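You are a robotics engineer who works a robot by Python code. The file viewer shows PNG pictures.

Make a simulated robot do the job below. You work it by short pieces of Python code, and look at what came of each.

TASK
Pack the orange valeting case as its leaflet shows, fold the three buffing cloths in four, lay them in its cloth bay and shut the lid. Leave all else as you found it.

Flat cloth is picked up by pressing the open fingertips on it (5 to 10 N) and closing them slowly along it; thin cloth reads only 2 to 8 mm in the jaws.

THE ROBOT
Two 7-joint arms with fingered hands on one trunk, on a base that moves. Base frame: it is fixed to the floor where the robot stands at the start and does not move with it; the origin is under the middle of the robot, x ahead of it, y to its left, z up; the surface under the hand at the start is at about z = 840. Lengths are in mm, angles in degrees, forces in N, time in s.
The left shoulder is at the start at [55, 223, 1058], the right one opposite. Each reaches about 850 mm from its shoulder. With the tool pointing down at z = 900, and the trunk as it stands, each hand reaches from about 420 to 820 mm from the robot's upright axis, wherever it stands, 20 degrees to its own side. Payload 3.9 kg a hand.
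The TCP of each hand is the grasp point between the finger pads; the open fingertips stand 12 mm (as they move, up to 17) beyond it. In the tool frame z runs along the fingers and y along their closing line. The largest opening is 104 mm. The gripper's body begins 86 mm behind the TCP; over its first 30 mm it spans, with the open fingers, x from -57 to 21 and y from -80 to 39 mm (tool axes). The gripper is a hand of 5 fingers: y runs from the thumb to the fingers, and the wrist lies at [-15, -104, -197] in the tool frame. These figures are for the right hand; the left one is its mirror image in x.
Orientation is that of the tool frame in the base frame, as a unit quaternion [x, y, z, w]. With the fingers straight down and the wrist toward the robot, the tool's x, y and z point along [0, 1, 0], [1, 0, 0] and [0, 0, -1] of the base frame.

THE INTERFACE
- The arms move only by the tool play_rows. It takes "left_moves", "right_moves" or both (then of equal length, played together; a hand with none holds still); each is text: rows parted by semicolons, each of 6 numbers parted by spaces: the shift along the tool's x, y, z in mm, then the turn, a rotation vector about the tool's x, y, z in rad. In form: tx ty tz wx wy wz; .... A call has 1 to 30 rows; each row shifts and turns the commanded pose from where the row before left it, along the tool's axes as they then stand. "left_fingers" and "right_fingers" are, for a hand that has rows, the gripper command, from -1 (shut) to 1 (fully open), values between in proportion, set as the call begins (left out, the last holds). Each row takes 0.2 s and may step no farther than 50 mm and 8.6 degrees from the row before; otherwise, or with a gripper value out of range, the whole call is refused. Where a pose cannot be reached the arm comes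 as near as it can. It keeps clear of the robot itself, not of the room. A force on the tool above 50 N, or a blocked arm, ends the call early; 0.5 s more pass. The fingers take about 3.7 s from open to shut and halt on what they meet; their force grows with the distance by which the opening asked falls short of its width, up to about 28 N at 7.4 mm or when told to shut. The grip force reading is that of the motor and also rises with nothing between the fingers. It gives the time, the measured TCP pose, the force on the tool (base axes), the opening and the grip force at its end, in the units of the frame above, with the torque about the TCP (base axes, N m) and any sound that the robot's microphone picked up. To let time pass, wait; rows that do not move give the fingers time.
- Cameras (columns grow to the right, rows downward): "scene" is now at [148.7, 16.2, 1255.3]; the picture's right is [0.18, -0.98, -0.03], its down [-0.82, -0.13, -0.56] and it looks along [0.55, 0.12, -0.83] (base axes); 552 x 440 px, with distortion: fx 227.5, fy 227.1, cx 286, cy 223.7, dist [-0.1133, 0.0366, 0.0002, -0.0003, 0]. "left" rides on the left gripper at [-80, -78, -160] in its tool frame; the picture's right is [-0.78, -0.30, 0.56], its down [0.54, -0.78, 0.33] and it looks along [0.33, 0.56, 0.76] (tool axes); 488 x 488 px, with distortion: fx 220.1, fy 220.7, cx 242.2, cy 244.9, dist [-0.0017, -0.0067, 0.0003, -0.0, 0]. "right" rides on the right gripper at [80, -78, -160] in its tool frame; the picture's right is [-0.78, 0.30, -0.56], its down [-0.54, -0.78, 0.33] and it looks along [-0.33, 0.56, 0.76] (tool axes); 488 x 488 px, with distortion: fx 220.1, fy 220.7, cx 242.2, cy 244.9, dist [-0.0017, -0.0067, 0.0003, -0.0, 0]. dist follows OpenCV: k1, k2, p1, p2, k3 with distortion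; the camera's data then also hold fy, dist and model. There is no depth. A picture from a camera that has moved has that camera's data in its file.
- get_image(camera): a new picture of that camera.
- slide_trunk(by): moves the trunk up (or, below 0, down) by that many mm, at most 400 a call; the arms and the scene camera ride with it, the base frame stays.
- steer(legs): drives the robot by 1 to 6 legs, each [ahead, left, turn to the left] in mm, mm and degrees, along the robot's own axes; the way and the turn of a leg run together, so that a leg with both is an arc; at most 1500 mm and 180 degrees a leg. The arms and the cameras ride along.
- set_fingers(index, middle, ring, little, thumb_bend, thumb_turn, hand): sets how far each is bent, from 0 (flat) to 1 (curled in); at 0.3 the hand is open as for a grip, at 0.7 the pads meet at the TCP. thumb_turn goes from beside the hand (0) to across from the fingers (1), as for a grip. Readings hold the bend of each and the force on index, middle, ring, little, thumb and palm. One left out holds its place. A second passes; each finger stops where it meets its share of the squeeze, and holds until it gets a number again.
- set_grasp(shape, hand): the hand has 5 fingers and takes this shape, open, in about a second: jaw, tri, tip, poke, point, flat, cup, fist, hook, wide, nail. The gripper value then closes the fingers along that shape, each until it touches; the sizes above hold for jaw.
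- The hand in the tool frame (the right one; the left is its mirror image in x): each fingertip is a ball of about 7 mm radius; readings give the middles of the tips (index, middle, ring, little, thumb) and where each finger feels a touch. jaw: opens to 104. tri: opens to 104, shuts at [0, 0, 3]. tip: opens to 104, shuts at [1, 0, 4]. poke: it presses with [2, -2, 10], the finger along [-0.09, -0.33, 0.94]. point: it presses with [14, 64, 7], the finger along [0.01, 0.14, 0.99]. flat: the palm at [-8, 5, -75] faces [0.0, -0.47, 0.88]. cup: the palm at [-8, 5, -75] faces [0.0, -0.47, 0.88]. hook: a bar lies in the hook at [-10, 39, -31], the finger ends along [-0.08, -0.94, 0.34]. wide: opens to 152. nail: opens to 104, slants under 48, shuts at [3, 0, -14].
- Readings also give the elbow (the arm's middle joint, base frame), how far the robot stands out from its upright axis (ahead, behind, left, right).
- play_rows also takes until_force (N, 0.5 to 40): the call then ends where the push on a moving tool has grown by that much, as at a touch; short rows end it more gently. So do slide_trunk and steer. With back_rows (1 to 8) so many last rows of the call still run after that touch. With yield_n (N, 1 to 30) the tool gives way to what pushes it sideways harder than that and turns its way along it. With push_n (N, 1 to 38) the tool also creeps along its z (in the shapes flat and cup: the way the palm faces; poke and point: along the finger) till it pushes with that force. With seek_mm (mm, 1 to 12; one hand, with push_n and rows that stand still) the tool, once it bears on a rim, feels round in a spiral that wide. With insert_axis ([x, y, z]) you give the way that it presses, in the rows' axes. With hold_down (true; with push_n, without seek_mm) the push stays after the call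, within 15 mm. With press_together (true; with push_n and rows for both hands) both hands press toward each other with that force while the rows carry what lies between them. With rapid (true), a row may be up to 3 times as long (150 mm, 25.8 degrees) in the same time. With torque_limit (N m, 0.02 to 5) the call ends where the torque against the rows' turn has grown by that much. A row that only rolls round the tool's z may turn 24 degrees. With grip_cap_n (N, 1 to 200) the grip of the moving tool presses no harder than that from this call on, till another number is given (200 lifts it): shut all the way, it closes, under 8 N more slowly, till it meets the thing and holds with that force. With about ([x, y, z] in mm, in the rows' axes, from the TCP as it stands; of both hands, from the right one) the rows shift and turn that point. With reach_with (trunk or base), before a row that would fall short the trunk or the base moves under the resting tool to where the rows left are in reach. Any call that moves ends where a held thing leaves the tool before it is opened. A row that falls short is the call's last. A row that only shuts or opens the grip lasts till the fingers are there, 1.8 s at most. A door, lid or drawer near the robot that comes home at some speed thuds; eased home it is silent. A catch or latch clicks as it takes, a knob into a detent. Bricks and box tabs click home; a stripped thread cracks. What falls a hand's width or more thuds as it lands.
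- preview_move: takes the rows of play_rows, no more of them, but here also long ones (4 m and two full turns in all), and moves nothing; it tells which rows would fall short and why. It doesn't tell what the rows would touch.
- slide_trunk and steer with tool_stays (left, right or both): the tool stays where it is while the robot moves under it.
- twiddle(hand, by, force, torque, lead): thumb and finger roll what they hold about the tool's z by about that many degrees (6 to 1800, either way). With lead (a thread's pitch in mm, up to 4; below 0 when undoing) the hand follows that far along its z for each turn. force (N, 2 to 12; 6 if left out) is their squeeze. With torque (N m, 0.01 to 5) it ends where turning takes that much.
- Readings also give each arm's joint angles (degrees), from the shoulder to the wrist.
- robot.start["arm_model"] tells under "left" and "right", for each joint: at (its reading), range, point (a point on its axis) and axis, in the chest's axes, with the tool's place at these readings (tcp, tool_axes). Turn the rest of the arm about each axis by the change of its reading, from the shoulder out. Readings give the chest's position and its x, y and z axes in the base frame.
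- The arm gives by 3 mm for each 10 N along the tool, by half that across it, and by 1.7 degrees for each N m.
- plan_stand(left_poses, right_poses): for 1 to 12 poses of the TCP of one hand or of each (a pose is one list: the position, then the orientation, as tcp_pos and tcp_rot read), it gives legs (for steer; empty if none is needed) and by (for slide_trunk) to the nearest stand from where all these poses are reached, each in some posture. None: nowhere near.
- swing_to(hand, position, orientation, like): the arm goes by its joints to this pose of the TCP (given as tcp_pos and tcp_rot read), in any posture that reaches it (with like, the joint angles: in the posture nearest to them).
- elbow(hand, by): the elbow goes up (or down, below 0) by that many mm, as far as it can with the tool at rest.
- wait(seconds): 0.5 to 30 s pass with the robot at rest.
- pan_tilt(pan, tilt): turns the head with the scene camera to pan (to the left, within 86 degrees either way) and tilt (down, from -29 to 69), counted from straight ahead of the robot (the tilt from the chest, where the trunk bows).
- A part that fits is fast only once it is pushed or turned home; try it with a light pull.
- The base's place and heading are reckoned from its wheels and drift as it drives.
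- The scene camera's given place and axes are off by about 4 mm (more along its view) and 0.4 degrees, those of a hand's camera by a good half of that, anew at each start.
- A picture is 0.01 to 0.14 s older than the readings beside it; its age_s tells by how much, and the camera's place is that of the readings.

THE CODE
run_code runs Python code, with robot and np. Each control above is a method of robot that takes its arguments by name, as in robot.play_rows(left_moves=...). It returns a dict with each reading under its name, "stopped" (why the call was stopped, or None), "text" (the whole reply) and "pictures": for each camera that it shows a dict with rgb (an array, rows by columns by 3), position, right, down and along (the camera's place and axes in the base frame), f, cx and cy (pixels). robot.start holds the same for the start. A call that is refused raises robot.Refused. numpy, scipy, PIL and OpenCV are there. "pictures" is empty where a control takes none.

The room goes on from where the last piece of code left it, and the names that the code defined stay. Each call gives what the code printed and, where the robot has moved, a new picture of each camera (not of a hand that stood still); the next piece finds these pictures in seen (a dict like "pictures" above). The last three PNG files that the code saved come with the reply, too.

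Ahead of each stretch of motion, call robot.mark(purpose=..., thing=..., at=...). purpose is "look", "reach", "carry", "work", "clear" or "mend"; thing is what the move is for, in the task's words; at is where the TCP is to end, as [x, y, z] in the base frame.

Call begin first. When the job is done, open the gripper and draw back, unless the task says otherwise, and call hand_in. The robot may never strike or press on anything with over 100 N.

Request:
begin()

```text
The code runs in /workdir/runs/start0.
clock: 0.0
left_tcp_pos: [453.3, 348.5, 1050.2]
left_tcp_rot: [0.706, 0.708, -0.001, 0.001]
left_force: [0.0, 0.0, 0.0]
left_wrist_torque: [0.0, 0.0, 0.0]
left_finger_gap: 103.7
left_grip_force: 0.0
left_shape: jaw
left_bend: [0.3, 0.3, 0.3, 0.3, 0.3, 0.97]
left_finger forces: [0.1, 0.1, 0.0, 0.0, 0.0, 0.1]
left_fingertips: [[-6.4, 58.3, 2.9], [10.6, 58.9, 3.8], [27.8, 59.3, -0.4], [43.0, 57.5, -18.7], [-0.2, -59.0, 2.0]]
left_joint angles: [97.4, 71.8, -48.8, 114.4, 81.2, -98.1, 37.8]
left_elbow: [172.0, 530.0, 1067.0]
right_tcp_pos: [436.8, -3.0, 989.1]
right_tcp_rot: [0.707, 0.707, -0.001, 0.0]
right_force: [0.0, 0.0, 0.0]
right_wrist_torque: [0.0, 0.0, 0.0]
right_finger_gap: 103.7
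right_grip_force: 0.2
right_shape: jaw
right_bend: [0.3, 0.3, 0.3, 0.3, 0.3, 0.97]
right_finger forces: [0.1, 0.0, 0.1, 0.0, 0.0, 0.1]
right_fingertips: [[5.9, 57.8, 3.1], [-10.6, 58.8, 4.0], [-28.1, 59.1, -0.2], [-43.2, 57.0, -19.7], [0.3, -58.9, 1.9]]
right_joint angles: [119.3, 20.9, -84.9, 116.4, -104.5, 95.9, -86.0]
right_elbow: [348.0, -321.0, 1168.0]
trunk travel left (down, up): [-181.0, 210.0]
robot x, y, heading: [-2.3, 0.8, -0.0]
stands out: [530.0, 420.0, 610.0, 380.0]
chest position: [17.3, 1.7, 1063.3]
chest axes: [[0.9873, -0.0002, -0.1589], [0.0, 1.0, -0.0016], [0.1589, 0.0016, 0.9873]]
head pan, tilt: [10.2, 46.9]
at 0 s; pictures: scene, right, left
```

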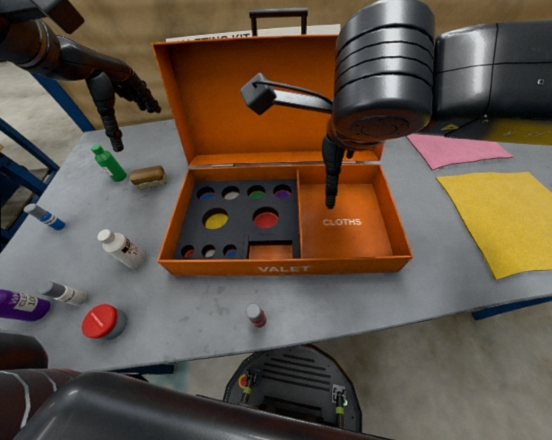

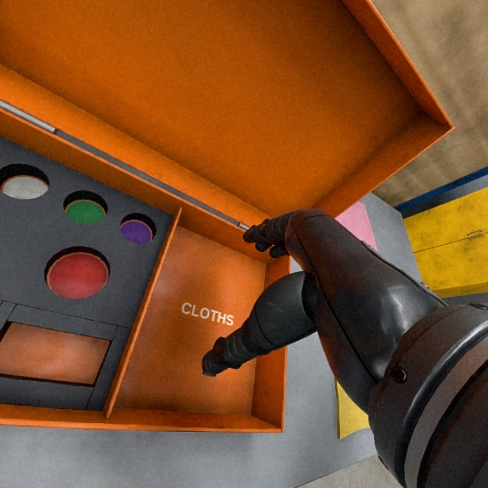

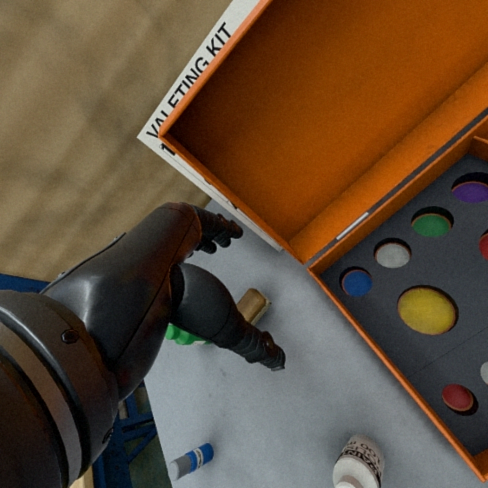

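```python
import numpy as np, cv2, os
from PIL import Image
print(robot.start.keys())
print(robot.start['arm_model'])
for k,v in robot.start['pictures'].items():
    print(k, {a:(b if a!='rgb' else b.shape) for a,b in v.items()})
def save(p,name,s=2.5,crop=None):
    im=p['rgb'] if isinstance(p,dict) else p
    if crop: im=im[crop[1]:crop[3],crop[0]:crop[2]]
    im=cv2.resize(im,None,fx=s,fy=s,interpolation=cv2.INTER_CUBIC)
    Image.fromarray(im).save(name)
P0=robot.start['pictures']
save(P0['scene'],'s.png',3); save(P0['left'],'l.png'); save(P0['right'],'r.png')
```

```text
dict_keys(['stopped', 'text', 'clock', 'left_tcp_pos', 'left_tcp_rot', 'left_force', 'left_wrist_torque', 'left_finger_gap', 'left_grip_force', 'left_shape', 'left_bend', 'left_finger forces', 'left_fingertips', 'left_joint angles', 'left_elbow', 'right_tcp_pos', 'right_tcp_rot', 'right_force', 'right_wrist_torque', 'right_finger_gap', 'right_grip_force', 'right_shape', 'right_bend', 'right_finger forces', 'right_fingertips', 'right_joint angles', 'right_elbow', 'trunk travel left (down, up)', 'robot x, y, heading', 'stands out', 'chest position', 'chest axes', 'head pan, tilt', 'pictures', 'arm_model'])
{'left': {'at': [97.35, 71.84, -48.81, 114.37, 81.23, -98.07, 37.78], 'range': [[-66.0, 170.0], [-23.0, 147.0], [-147.0, 147.0], [2.0, 144.0], [-164.0, 164.0], [-115.0, 115.0], [-172.0, 172.0]], 'point': [[38.3, 151.9, 0.7], [38.3, 221.4, 0.8], [68.6, 314.8, 4.9], [151.9, 528.0, 29.4], [205.4, 484.6, 100.3], [296.0, 359.9, 236.4], [335.7, 360.0, 198.3]], 'axis': [[0.0002, -1.0, -0.0015], [-0.1295, -0.0016, 0.9916], [-0.3089, -0.9502, -0.0418], [0.7179, -0.2041, -0.6655], [-0.4408, 0.6067, -0.6616], [-0.423, -0.7904, -0.443], [-0.722, -0.0014, 0.6919]], 'slides': [False, False, False, False, False,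 False, False], 'tcp': [430.7, 345.2, 58.4], 'tool_axes': [[-0.0011, 1.0, 0.0009], [0.9871, 0.001, 0.1602], [0.1602, 0.001, -0.9871]]}, 'right': {'at': [119.32, 20.94, -84.95, 116.42, -104.47, 95.93, -86.0], 'range': [[-66.0, 170.0], [-23.0, 147.0], [-147.0, 147.0], [2.0, 144.0], [-164.0, 164.0], [-115.0, 115.0], [-172.0, 172.0]], 'point': [[38.4, -155.2, 0.2], [38.4, -224.7, 0.1], [118.4, -259.9, 45.1], [310.3, -323.3, 155.2], [315.3, -225.5, 167.8], [290.0, -21.5, 172.5], [329.6, -21.4, 134.4]], 'axis': [[0.0002, -1.0, -0.0015], [0.491, 0.0015, -0.8712], [0.8137, -0.3578, 0.458], [-0.5165, -0.0837, 0.8522], [-0.1233, 0.9921, 0.0227], [-0.6914, -0.0694, -0.7191], [0.7208, 0.0012, -0.6931]], 'slides': [False, False, False, False, False, False, False], 'tcp': [424.3, -6.2, -5.7], 'tool_axes': [[-0.0006, 1.0, 0.0012], [0.9874, 0.0004, 0.1585], [0.1585, 0.0012, -0.9874]]}}
scene {'position': array([ 148.7,   16.2, 1255.3]), 'right': array([ 0.1751, -0.9842, -0.0266]), 'down': array([-0.8184, -0.1304, -0.5596]), 'along': array([ 0.5473,  0.1198, -0.8283]), 'f': 227.5, 'cx': 286.0, 'cy': 223.7, 'fy': 227.1, 'dist': array([-0.1133,  0.0366,  0.0002, -0.0003,  0.    ]), 'model': 'radial', 'age_s': 0.04, 'rgb': (440, 552, 3)}
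right {'position': array([ 359.5,   77.8, 1148.2]), 'right': array([ 0.2981, -0.7741,  0.5585]), 'down': array([-0.7773, -0.5364, -0.3288]), 'along': array([ 0.5541, -0.3361, -0.7616]), 'f': 220.1, 'cx': 242.2, 'cy': 244.9, 'fy': 220.7, 'dist': array([-0.0017, -0.0067,  0.0003, -0.    ,  0.    ]), 'model': 'radial', 'age_s': 0.051, 'rgb': (488, 488, 3)}
left {'position': array([ 373.7,  269.6, 1209.9]), 'right': array([-0.2958, -0.7782, -0.5541]), 'down': array([-0.7776,  0.5329, -0.3335]), 'along': array([ 0.5548,  0.3323, -0.7628]), 'f': 220.1, 'cx': 242.2, 'cy': 244.9, 'fy': 220.7, 'dist': array([-0.0017, -0.0067,  0.0003, -0.    ,  0.    ]), 'model': 'radial', 'age_s': 0.029, 'rgb': (488, 488, 3)}
at 0 s; pictures: s.png, l.png, r.png
```

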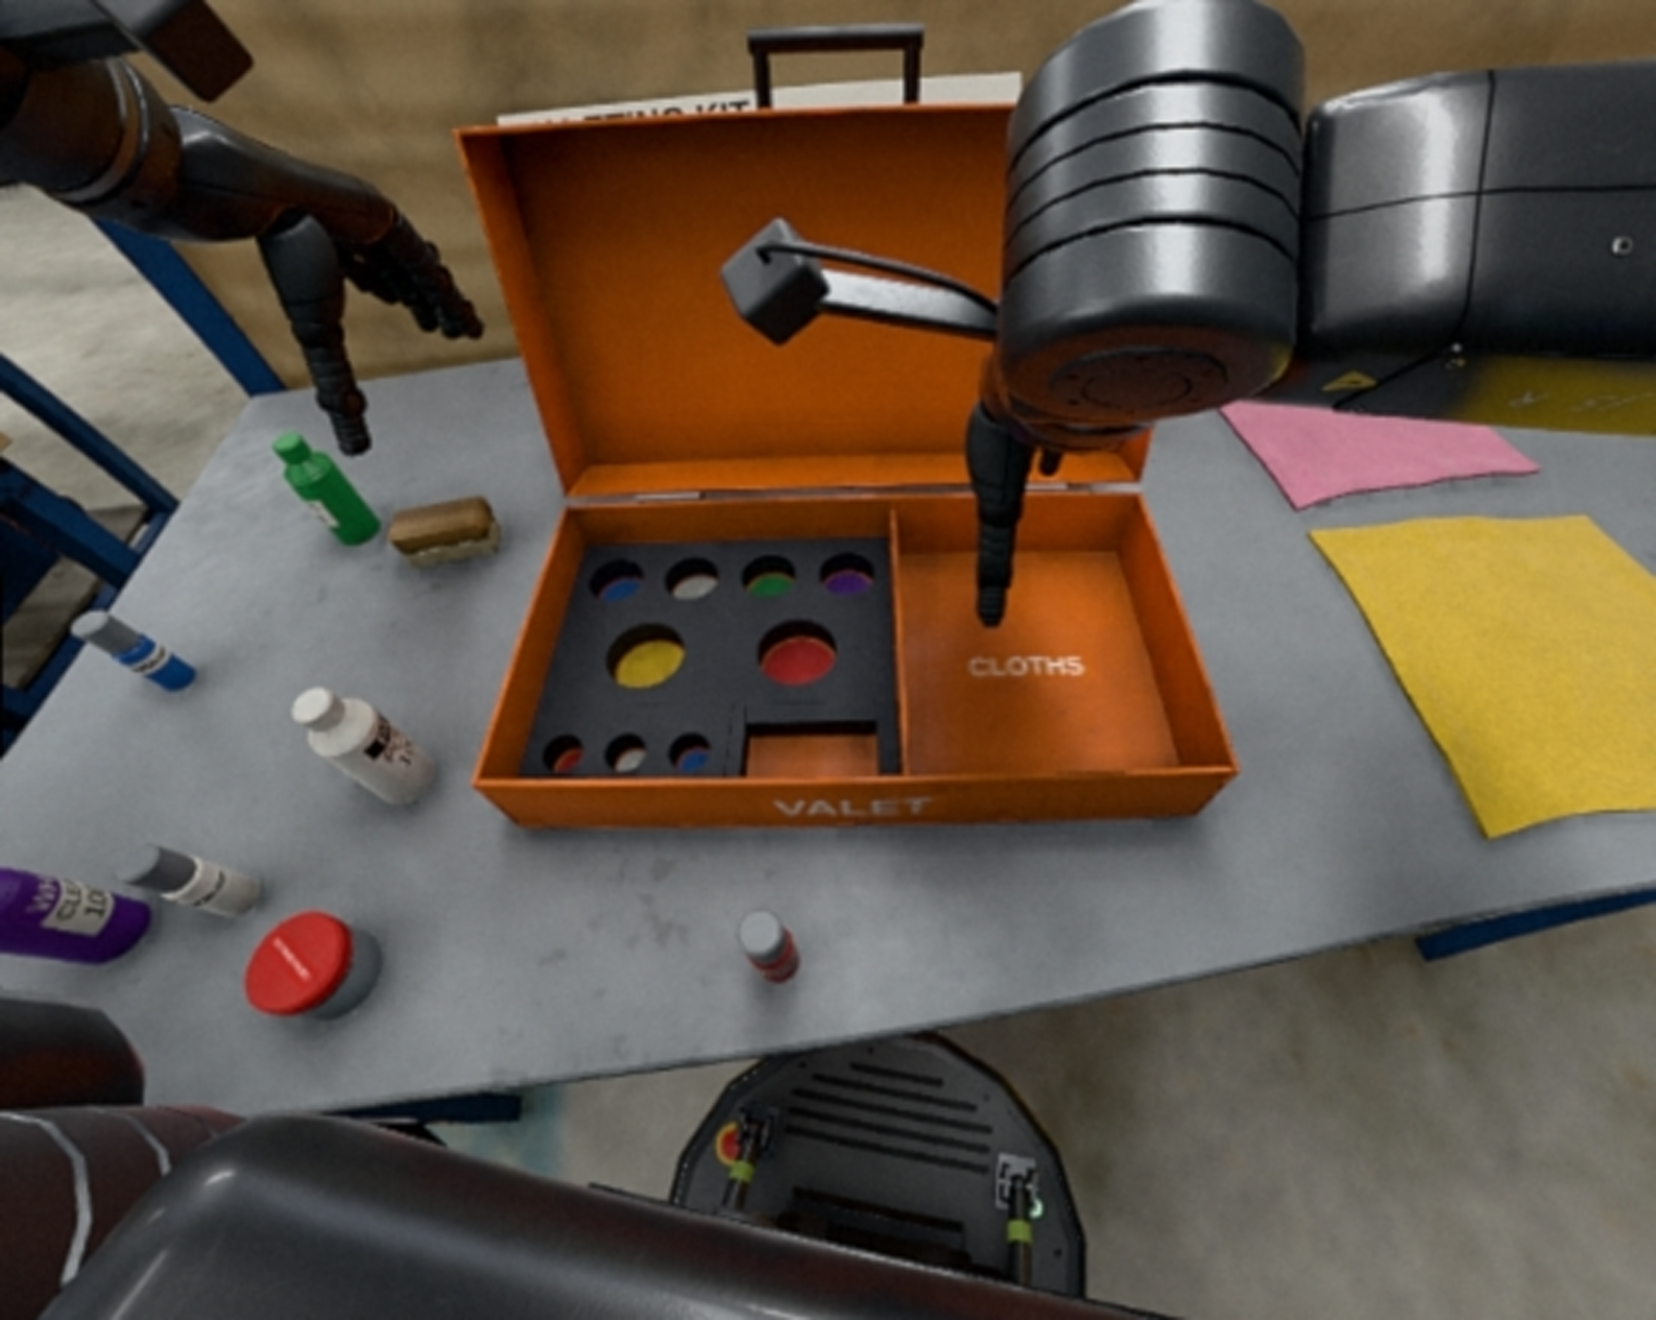

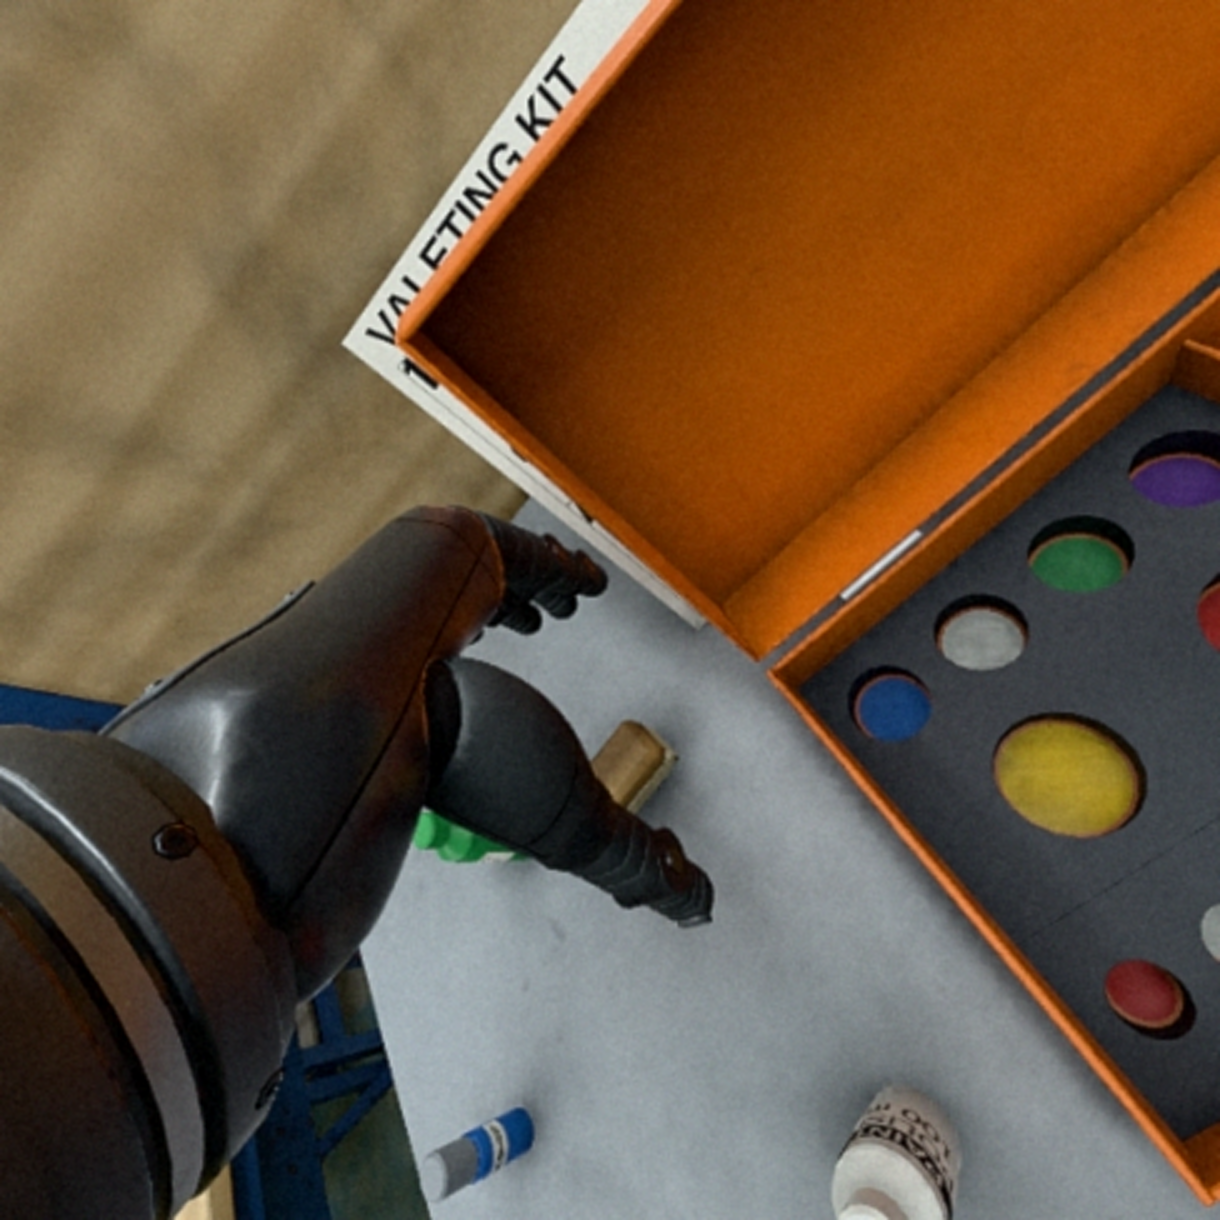

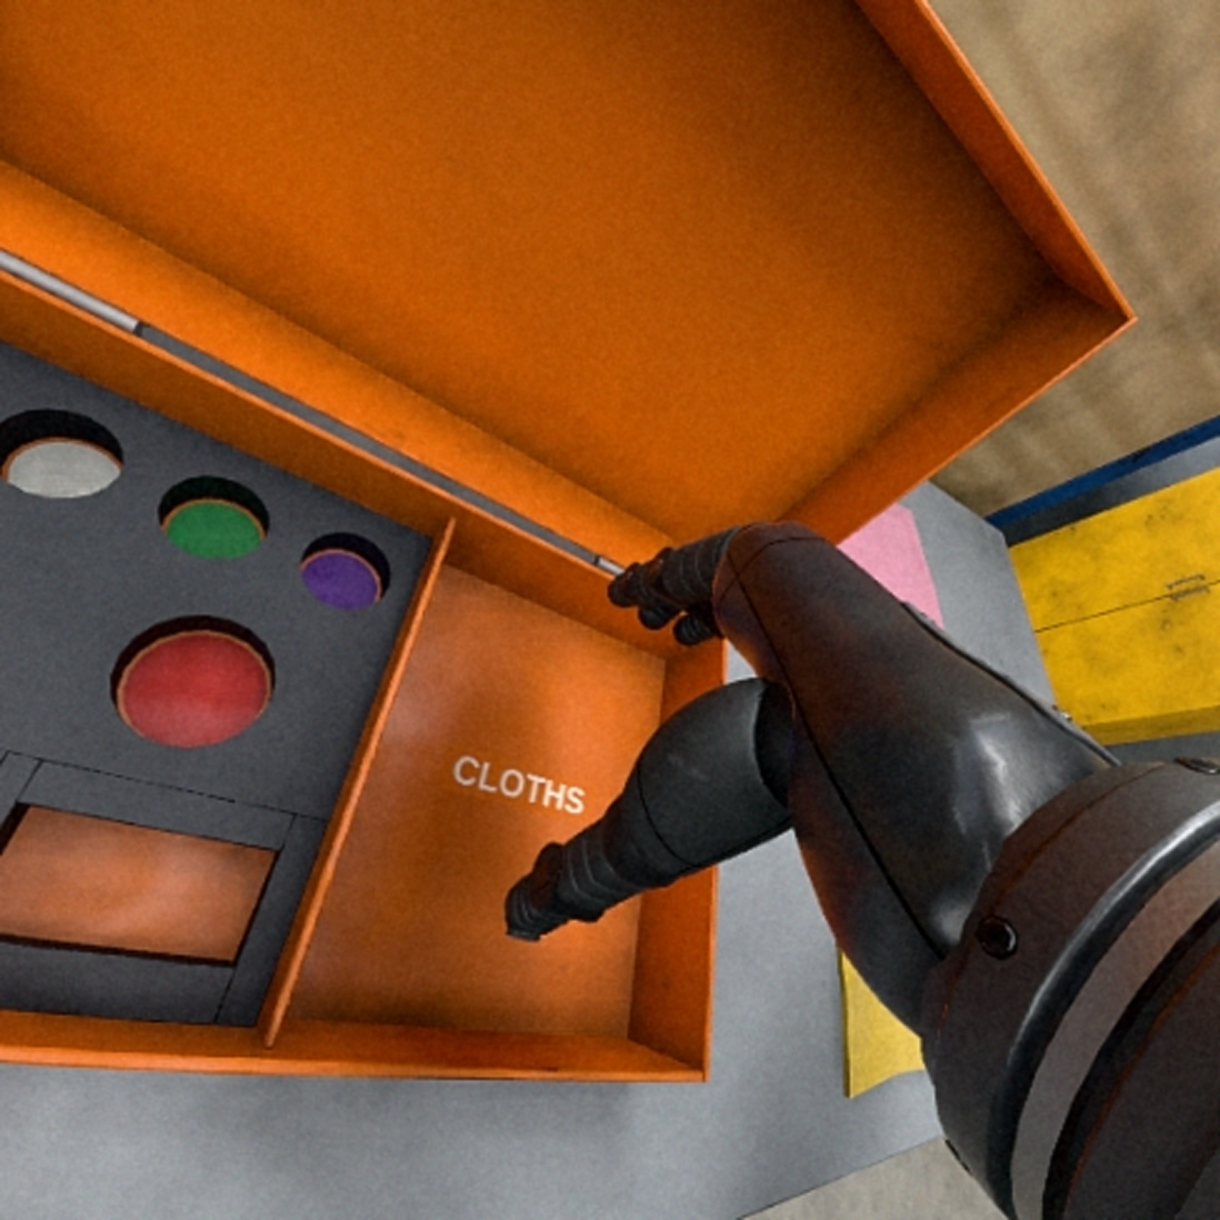

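```python
from scipy.spatial.transform import Rotation as Rot
def K(p): return np.array([[p['f'],0,p['cx']],[0,p.get('fy',p['f']),p['cy']],[0,0,1.]])
def Rc(p): return np.array([p['right'],p['down'],p['along']],float)
def ray(p,uv):
    n=cv2.undistortPointsIter(np.array([[uv]],float),K(p),np.array(p['dist'],float),None,None,(3,100,1e-9))[0,0]
    d=Rc(p).T@np.array([n[0],n[1],1.]); return d/np.linalg.norm(d)
def onz(p,uv,z):
    d=ray(p,uv); o=np.array(p['position'],float); return o+d*(z-o[2])/d[2]
def proj(p,X):
    X=np.atleast_2d(np.array(X,float)); c=(X-p['position'])@Rc(p).T
    uv,_=cv2.projectPoints(c,np.zeros(3),np.zeros(3),K(p),np.array(p['dist'],float)); return uv[:,0,:]
def tri(*obs):
    A=np.zeros((3,3));b=np.zeros(3)
    for p,uv in obs:
        d=ray(p,uv);M=np.eye(3)-np.outer(d,d);A+=M;b+=M@p['position']
    X=np.linalg.solve(A,b)
    return X,[round(float(np.linalg.norm(proj(p,X)[0]-uv)),2) for p,uv in obs]
def getp(c):
    r=robot.get_image(camera=c)
    return r['pictures'][c]
robot.mark(purpose='look',thing='bottles and case on the bench')
r=robot.pan_tilt(pan=45,tilt=47)
print(r['text'])
SL=r['pictures'].get('scene') or getp('scene')
save(SL,'s1.png',3)
robot.mark(purpose='look',thing='buffing cloths')
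r=robot.pan_tilt(pan=-45,tilt=47)
SR=r['pictures'].get('scene') or getp('scene')
save(SR,'s2.png',3)
```

```text
clock: 1.4
left_tcp_pos: [453.1, 348.3, 1050.3]
left_tcp_rot: [0.707, 0.707, -0.002, 0.001]
left_force: [0.0, -0.1, -0.1]
left_wrist_torque: [0.01, 0.01, 0.0]
left_finger_gap: 103.7
left_grip_force: 0.0
left_shape: jaw
left_bend: [0.3, 0.3, 0.3, 0.3, 0.3, 0.97]
left_finger forces: [0.0, 0.1, 0.0, 0.0, 0.1, 0.1]
left_fingertips: [[-6.4, 58.3, 2.9], [10.6, 58.9, 3.8], [27.8, 59.3, -0.4], [43.0, 57.5, -18.7], [-0.2, -59.0, 2.0]]
left_joint angles: [97.4, 71.8, -48.8, 114.4, 81.3, -98.1, 37.8]
left_elbow: [172.0, 530.0, 1067.0]
right_tcp_pos: [437.0, -3.2, 989.0]
right_tcp_rot: [0.707, 0.707, -0.002, 0.0]
right_force: [0.0, 0.1, 0.0]
right_wrist_torque: [-0.01, 0.01, -0.01]
right_finger_gap: 103.7
right_grip_force: 0.1
right_shape: jaw
right_bend: [0.3, 0.3, 0.3, 0.3, 0.3, 0.97]
right_finger forces: [0.0, 0.1, 0.0, 0.0, 0.0, 0.0]
right_fingertips: [[5.9, 57.8, 3.1], [-10.6, 58.8, 4.0], [-28.1, 59.1, -0.2], [-43.2, 57.0, -19.7], [0.3, -58.9, 1.9]]
right_joint angles: [119.3, 20.9, -85.0, 116.3, -104.4, 95.9, -86.1]
right_elbow: [348.0, -321.0, 1168.0]
trunk travel left (down, up): [-181.0, 210.0]
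robot x, y, heading: [-2.3, 0.8, -0.0]
stands out: [530.0, 420.0, 610.0, 380.0]
chest position: [17.2, 1.7, 1063.3]
chest axes: [[0.9873, -0.0002, -0.1589], [0.0, 1.0, -0.0016], [0.1589, 0.0016, 0.9873]]
head pan, tilt: [44.9, 46.9]
at 3 s; pictures: scene, s1.png, s2.png
```

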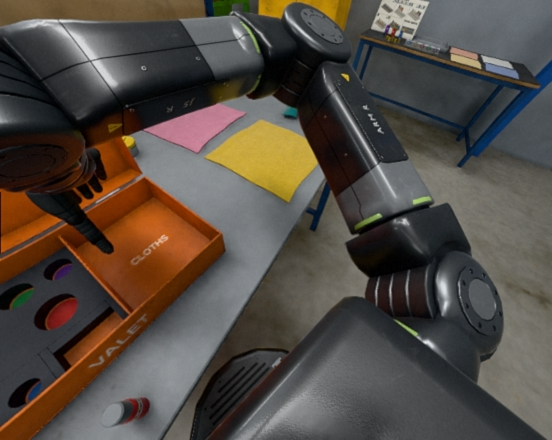

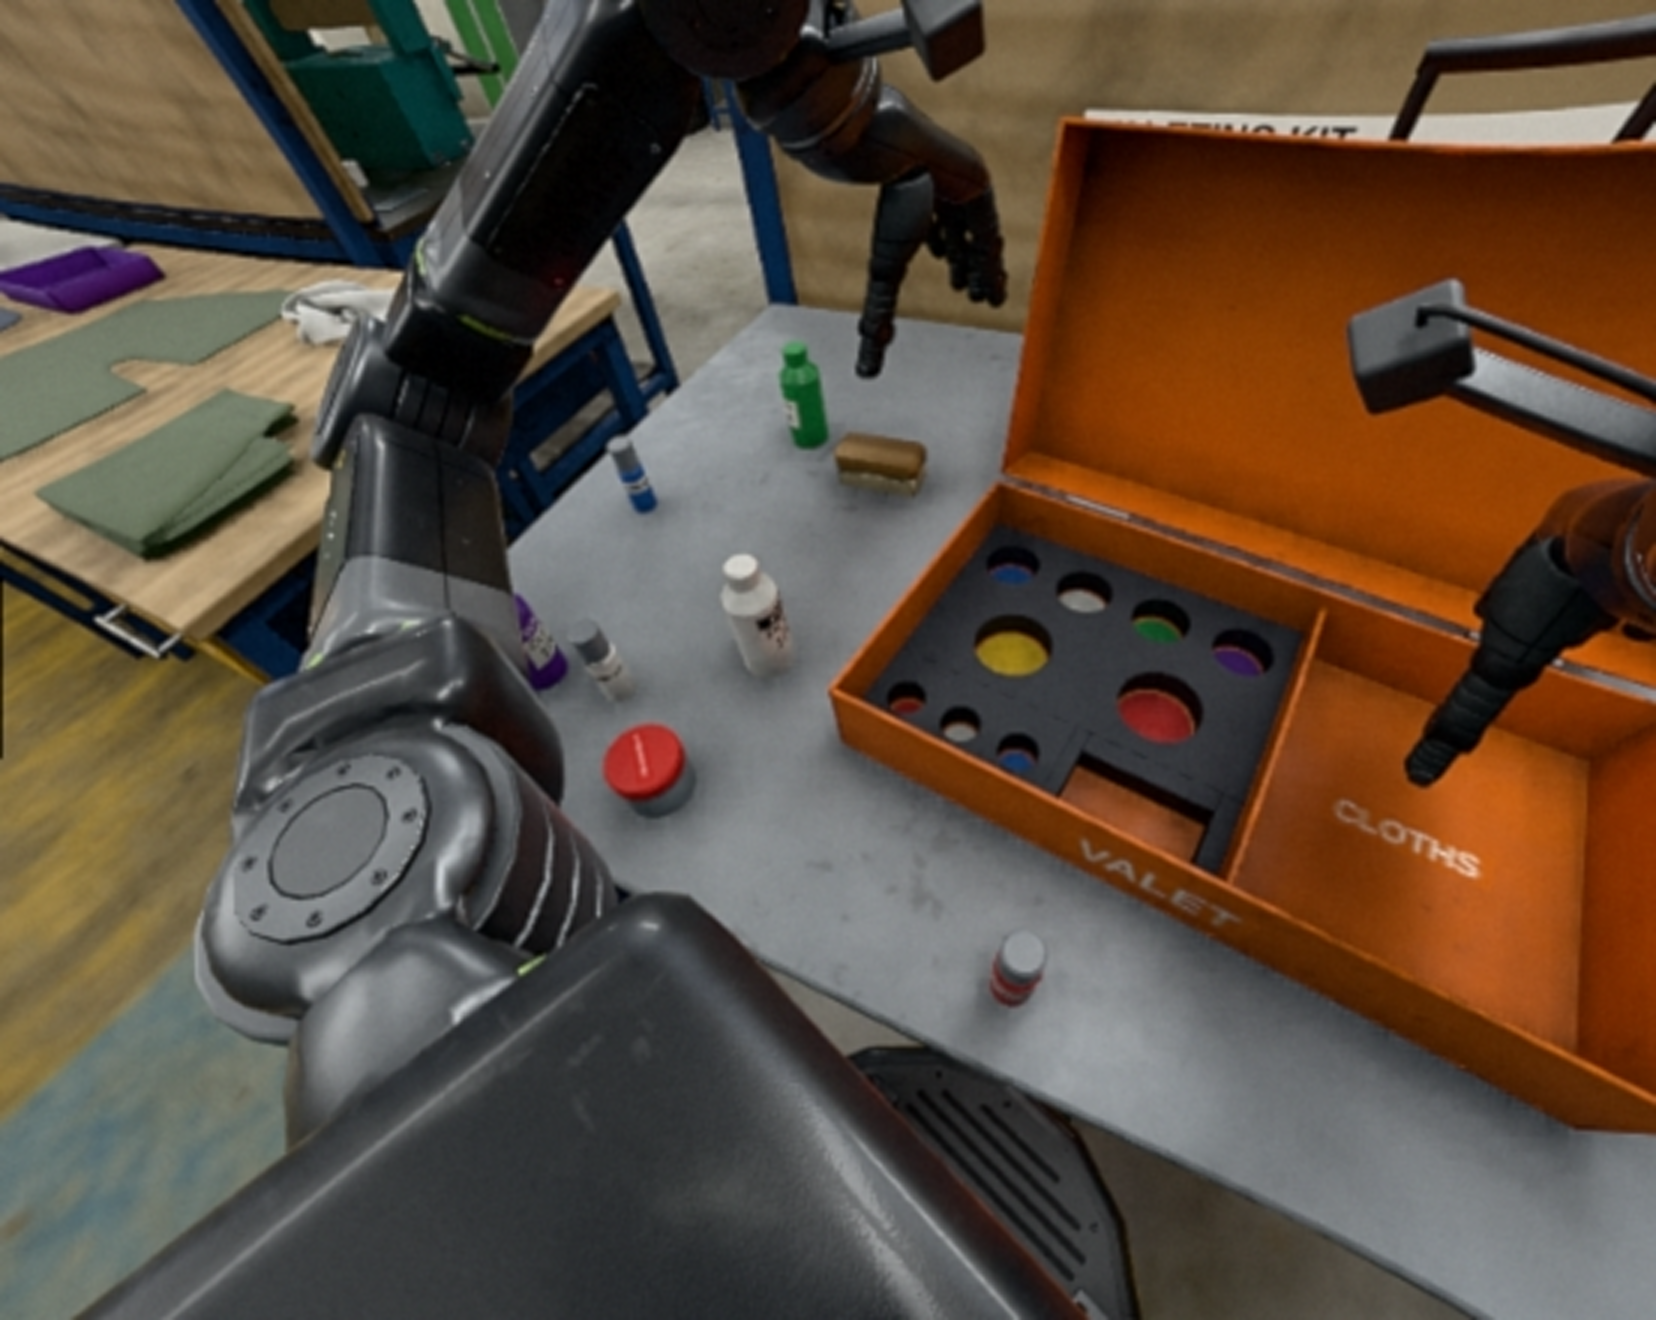

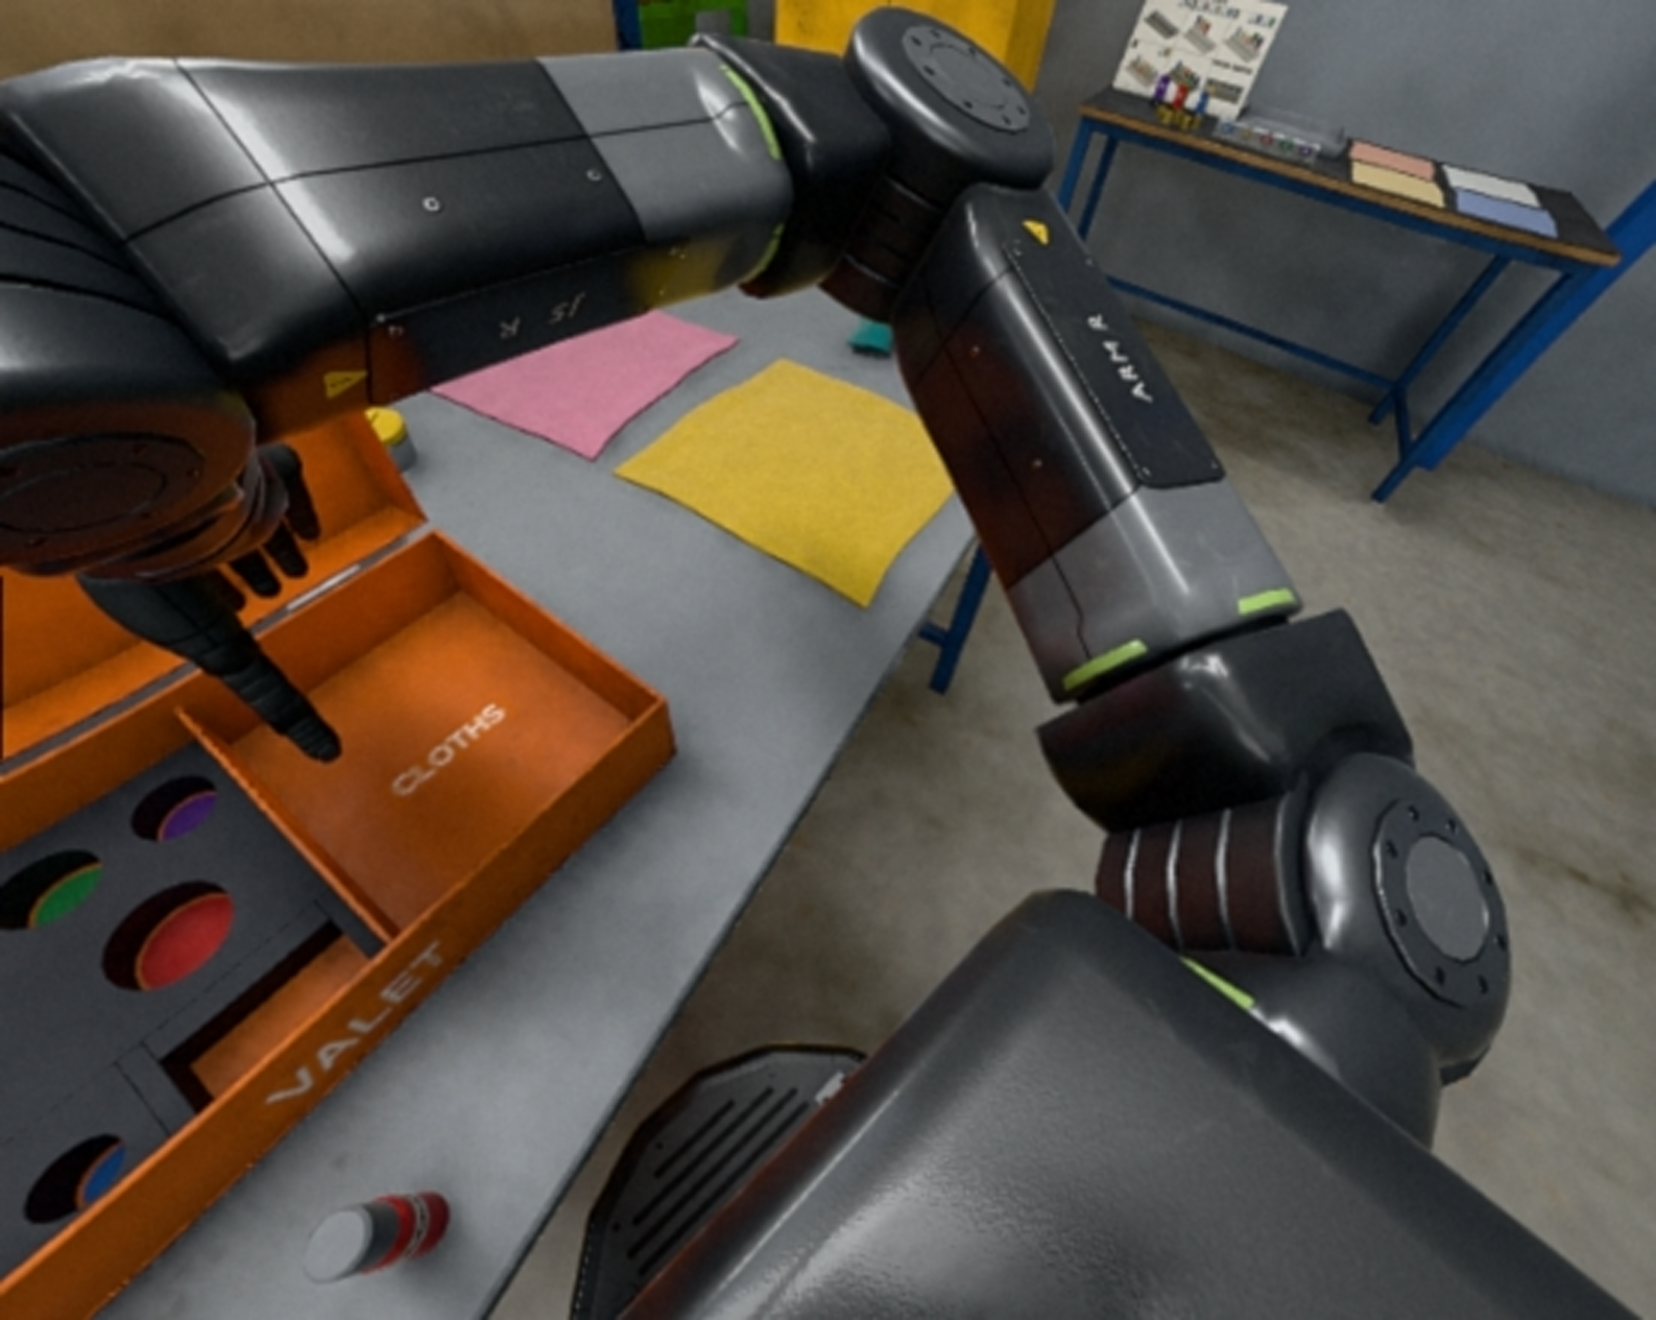

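```python
S0,L0,R0=P0['scene'],P0['left'],P0['right']
def u(x,y,s): return ((x+0.5)/s-0.5,(y+0.5)/s-0.5)
def T(name,*obs):
    X,e=tri(*[(p,u(x,y,s)) for p,x,y,s in obs]); print(name,X.round(1),e); return X
T('rim FL',(S0,474,780,3),(L0,1212,1203,2.5),(SL,830,690,3))
T('rim BL',(S0,567,507,3),(L0,770,673,2.5),(SL,999,483,3))
T('rim FR',(S0,1238,772,3),(R0,707,1081,2.5),(SR,667,701,3))
T('rim BR',(S0,1141,494,3),(SR,437,532,3))
T('lid TL',(S0,455,130,3),(L0,397,340,2.5),(SL,1061,119,3))
T('leaf TL',(S0,498,116,3),(L0,343,344,2.5),(SL,1086,110,3))
T('div back',(S0,893,510,3),(R0,452,520,2.5),(SL,1324,609,3),(SR,178,710,3),(L0,1187,343,2.5))
T('cloths C',(S0,978,668,3),(R0,463,772,2.5),(SR,402,786,3),(SL,1345,812,3))
T('yellow cloth near',(S0,1490,836,3),(R0,849,1096,2.5),(SR,866,605,3))
T('green hole',(S0,769,576,3),(R0,214,517,2.5),(L0,1081,553,2.5))
T('red hole',(S0,797,653,3),(R0,193,681,2.5))
T('yellow hole',(S0,646,655,3),(L0,1069,775,2.5))
T('blue pen top',(S0,92,626,3),(L0,434,1177,2.5))
for n,p,x,y,s in [('leaf BL',L0,699,629,2.5),('tab BL',S0,250,398,3),('tabfront',S0,0+320,1108,3),('tabfront',S0,1640,880,3),('tab back R',R0,930,482,2.5),('tab R',R0,1003,535,2.5),('teal',SR,870,345,3),('yjar',SR,398,462,3),('pink',SR,594,459,3),('pink',SR,738,341,3),('pink',SR,428,390,3),('yel',SR,616,471,3),('yel',SR,866,605,3),('yel',SR,783,359,3),('green',S0,357,528,3),('brush',S0,450,545,3),('blue pen',S0,178,675,3),('white',S0,403,778,3),('wpen',S0,238,895,3),('purple',S0,118,925,3),('redjar',S0,335,970,3),('redpen',S0,778,962,3),('tableft',SL,510,545,3)]:
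    print(n,onz(p,u(x,y,s),838).round(0))
```

```text
rim FL [263.9 273.5 910.9] [1.78, 2.5, 0.94]
rim BL [496.1 319.1 903.9] [0.76, 0.88, 0.4]
rim FR [ 345.6 -160.7  907.5] [1.12, 0.85, 0.49]
rim BR [ 585.6 -120.3  897.9] [0.19, 0.2]
lid TL [ 576.6  340.6 1133.5] [0.05, 2.55, 1.23]
leaf TL [ 743.4  422.6 1094.6] [0.36, 0.5, 0.64]
div back [537.6  68.2 894.7] [0.39, 1.24, 1.04, 1.3, 1.65]
cloths C [436.   -9.4 846.6] [0.09, 0.35, 1.36, 1.12]
yellow cloth near [ 359.7 -357.7  843.9] [1.21, 0.53, 0.51]
green hole [481.5 156.3 867.9] [0.2, 1.03, 0.73]
red hole [413.  118.4 868.9] [0.34, 0.78]
yellow hole [394.1 225.4 868.1] [0.65, 1.14]
blue pen top [325.8 624.1 915.2] [1.29, 1.65]
leaf BL [581. 363. 838.]
tab BL [700. 864. 838.]
tabfront [ 88. 322. 838.]
tabfront [ 345. -445.  838.]
tab back R [1161. -505.  838.]
tab R [1237. -740.  838.]
teal [ 675. -680.  838.]
yjar [ 780. -143.  838.]
pink [ 668. -291.  838.]
pink [ 772. -548.  838.]
pink [ 883. -216.  838.]
yel [ 639. -297.  838.]
yel [ 364. -363.  838.]
yel [ 708. -566.  838.]
green [513. 578. 838.]
brush [503. 468. 838.]
blue pen [333. 635. 838.]
white [283. 382. 838.]
wpen [184. 452. 838.]
purple [151. 520. 838.]
redjar [155. 356. 838.]
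redpen [215.  87. 838.]
tableft [202. 700. 838.]
at 3 s; pictures: none, as the robot has not moved
```

```python
from scipy.optimize import least_squares
AM=robot.start['arm_model']
def fk(hand,q,full=False):
    m=AM[hand]; R=np.eye(3); t=np.zeros(3); pts=[]
    for i in range(7):
        a=np.array(m['axis'][i]);a=a/np.linalg.norm(a);p=np.array(m['point'][i])
        pts.append(R@p+t)
        Ri=Rot.from_rotvec(a*np.radians(q[i]-m['at'][i])).as_matrix()
        t=R@(p-Ri@p)+t; R=R@Ri
    P=R@np.array(m['tcp'])+t; Rt=R@np.array(m['tool_axes']).T
    return (P,Rt,np.array(pts)) if full else (P,Rt)
for h in AM:
    p=np.array(AM[h]['point']); print(h,[np.linalg.norm(p[i+1]-p[i]).round(0) for i in range(6)], np.linalg.norm(p[3]-p[1]),np.linalg.norm(p[5]-p[3]))
    P,Rt,pts=fk(h,AM[h]['at'],True); print('wrist in tool',Rt.T@(pts[5]-P), Rt.T@np.array(AM[h]['axis'][6]))
R_DOWN=np.array([[0,1,0],[1,0,0],[0,0,-1.]]).T
def Rz(a): return Rot.from_euler('z',a,degrees=True).as_matrix()
def Ry(a): return Rot.from_euler('y',a,degrees=True).as_matrix()
def Rx(a): return Rot.from_euler('x',a,degrees=True).as_matrix()
def ori(yaw=0,pitch=0,roll=0):
    # pitch>0: fingers lean away from the wrist (forward); roll>0: fingers lean to the left
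    return Rz(yaw)@Ry(-pitch)@Rx(roll)@R_DOWN
def quat(R): return Rot.from_matrix(R).as_quat().round(5).tolist()
def pose(p,R): return [float(x) for x in p]+quat(R)
ST=dict(r)
for p,R in [((760,280,1160),ori()),((720,280,1160),ori(10,0)),((720,300,1170),ori(20,10)),((700,330,1170),ori(30,0))]:
    try: print(p,robot.plan_stand(left_poses=[pose(p,R)])['text'])
    except Exception as e: print(e)
for n,p,x,y,s in [('leg',SR,940,690,3),('leg',S0,1425,955,3),('legL',S0,520,1108,3),('basefront',S0,890,1033,3),('baseL',S0,672,1200,3),('baseR',S0,1085,1260,3),('legb',SL,665,395,3)]:
    print(n,onz(p,u(x,y,s),0).round(0),onz(p,u(x,y,s),250).round(0))
T('handleL',(S0,758,40,3),(SL,1428,55,3))
```

```text
left [np.float64(70.0), np.float64(98.0), np.float64(230.0), np.float64(99.0), np.float64(206.0), np.float64(55.0)] 328.21712325836995 303.10298579855663
wrist in tool [  15.00837 -104.43207 -197.26804] [ 1.6910000e-05 -6.0184522e-01 -7.9864029e-01]
right [np.float64(70.0), np.float64(98.0), np.float64(230.0), np.float64(99.0), np.float64(206.0), np.float64(55.0)] 328.18833007893505 302.9762696978098
wrist in tool [ -15.00558 -104.36924 -197.25959] [-6.4200000e-05  6.0186205e-01  7.9861518e-01]
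(760, 280, 1160) legs: [[150.0, 75.0, 0.0]]
by: 200.0
(720, 280, 1160) legs: [[75.0, 0.0, 0.0], [0.0, 0.0, -15.0]]
by: 100.0
(720, 300, 1170) legs: [[75.0, 0.0, 0.0]]
by: 200.0
(700, 330, 1170) legs: [[75.0, 0.0, 0.0], [0.0, 0.0, -15.0]]
by: 100.0
leg [ 541. -926.    0.] [ 458. -753.  250.]
leg [ 531. -921.    0.] [ 455. -734.  250.]
legL [ 39. 596.   0.] [ 61. 480. 250.]
basefront [269.  19.   0.] [245.  18. 250.]
baseL [-29. 309.   0.] [  6. 251. 250.]
baseR [   6. -312.    0.] [  35. -246.  250.]
legb [1136. 2250.    0.] [ 935. 1815.  250.]
handleL [ 681.7  178.5 1151.2] [0.52, 0.74]
at 3 s; pictures: scene
```

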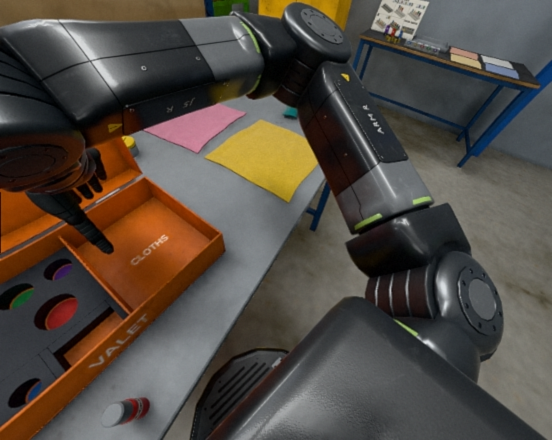

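```python
def upd(r):
    global ST
    for k,v in r.items():
        if k!='pictures': ST[k]=v
    return r
def show(r=None,hands='lr'):
    r=r or ST
    print('stopped',r.get('stopped'),'clock',r.get('clock'),'base',r.get('robot x, y, heading'),'chest',r.get('chest position'),'trunk',r.get('trunk travel left (down, up)'))
    for h in ('left','right'):
        if h[0] in hands:
            print(h,r[h+'_tcp_pos'],r[h+'_tcp_rot'],'F',r[h+'_force'],'gap',r[h+'_finger_gap'],'grip',r[h+'_grip_force'],'ff',r[h+'_finger forces'],'q',r[h+'_joint angles'],'el',r[h+'_elbow'])
    for l in r['text'].split('\n'):
        if not any(l.startswith(k+':') for k in robot.start.keys()): print('  >',l)
robot.mark(purpose='look',thing='leaflet',at=[453,348,1250])
r=upd(robot.slide_trunk(by=200)); show(r); print(r['chest axes'],r['stands out'])
SR2=getp('scene'); save(SR2,'s2.png',3)
r=upd(robot.pan_tilt(pan=15,tilt=50))
S2=getp('scene'); save(S2,'s1.png',3)
L2=getp('left');R2=getp('right')
```

```text
stopped None clock 6.7 base [-2.3, 0.8, -0.0] chest [-28.0, 1.9, 1266.5] trunk [-381.0, 10.0]
left [453.4, 348.8, 1249.2] [0.707, 0.707, 0.001, -0.001] F [-0.2, -0.4, 0.1] gap 103.7 grip 0.0 ff [0.0, 0.0, 0.0, 0.1, 0.1, 0.1] q [75.3, 60.7, -34.0, 107.2, 70.0, -103.7, 32.2] el [179.0, 503.0, 1240.0]
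right [437.0, -3.0, 1188.3] [0.707, 0.707, 0.0, -0.001] F [0.0, 0.4, 0.4] gap 103.7 grip 0.0 ff [0.1, 0.0, 0.1, 0.0, 0.0, 0.1] q [107.5, 20.9, -86.7, 109.3, -108.5, 92.3, -92.5] el [309.0, -322.0, 1362.0]
[[1.0, 0.0, -0.0022], [0.0, 1.0, -0.0015], [0.0022, 0.0015, 1.0]] [530.0, 310.0, 580.0, 380.0]
at 8 s; pictures: scene, right, left, s2.png, s1.png
```

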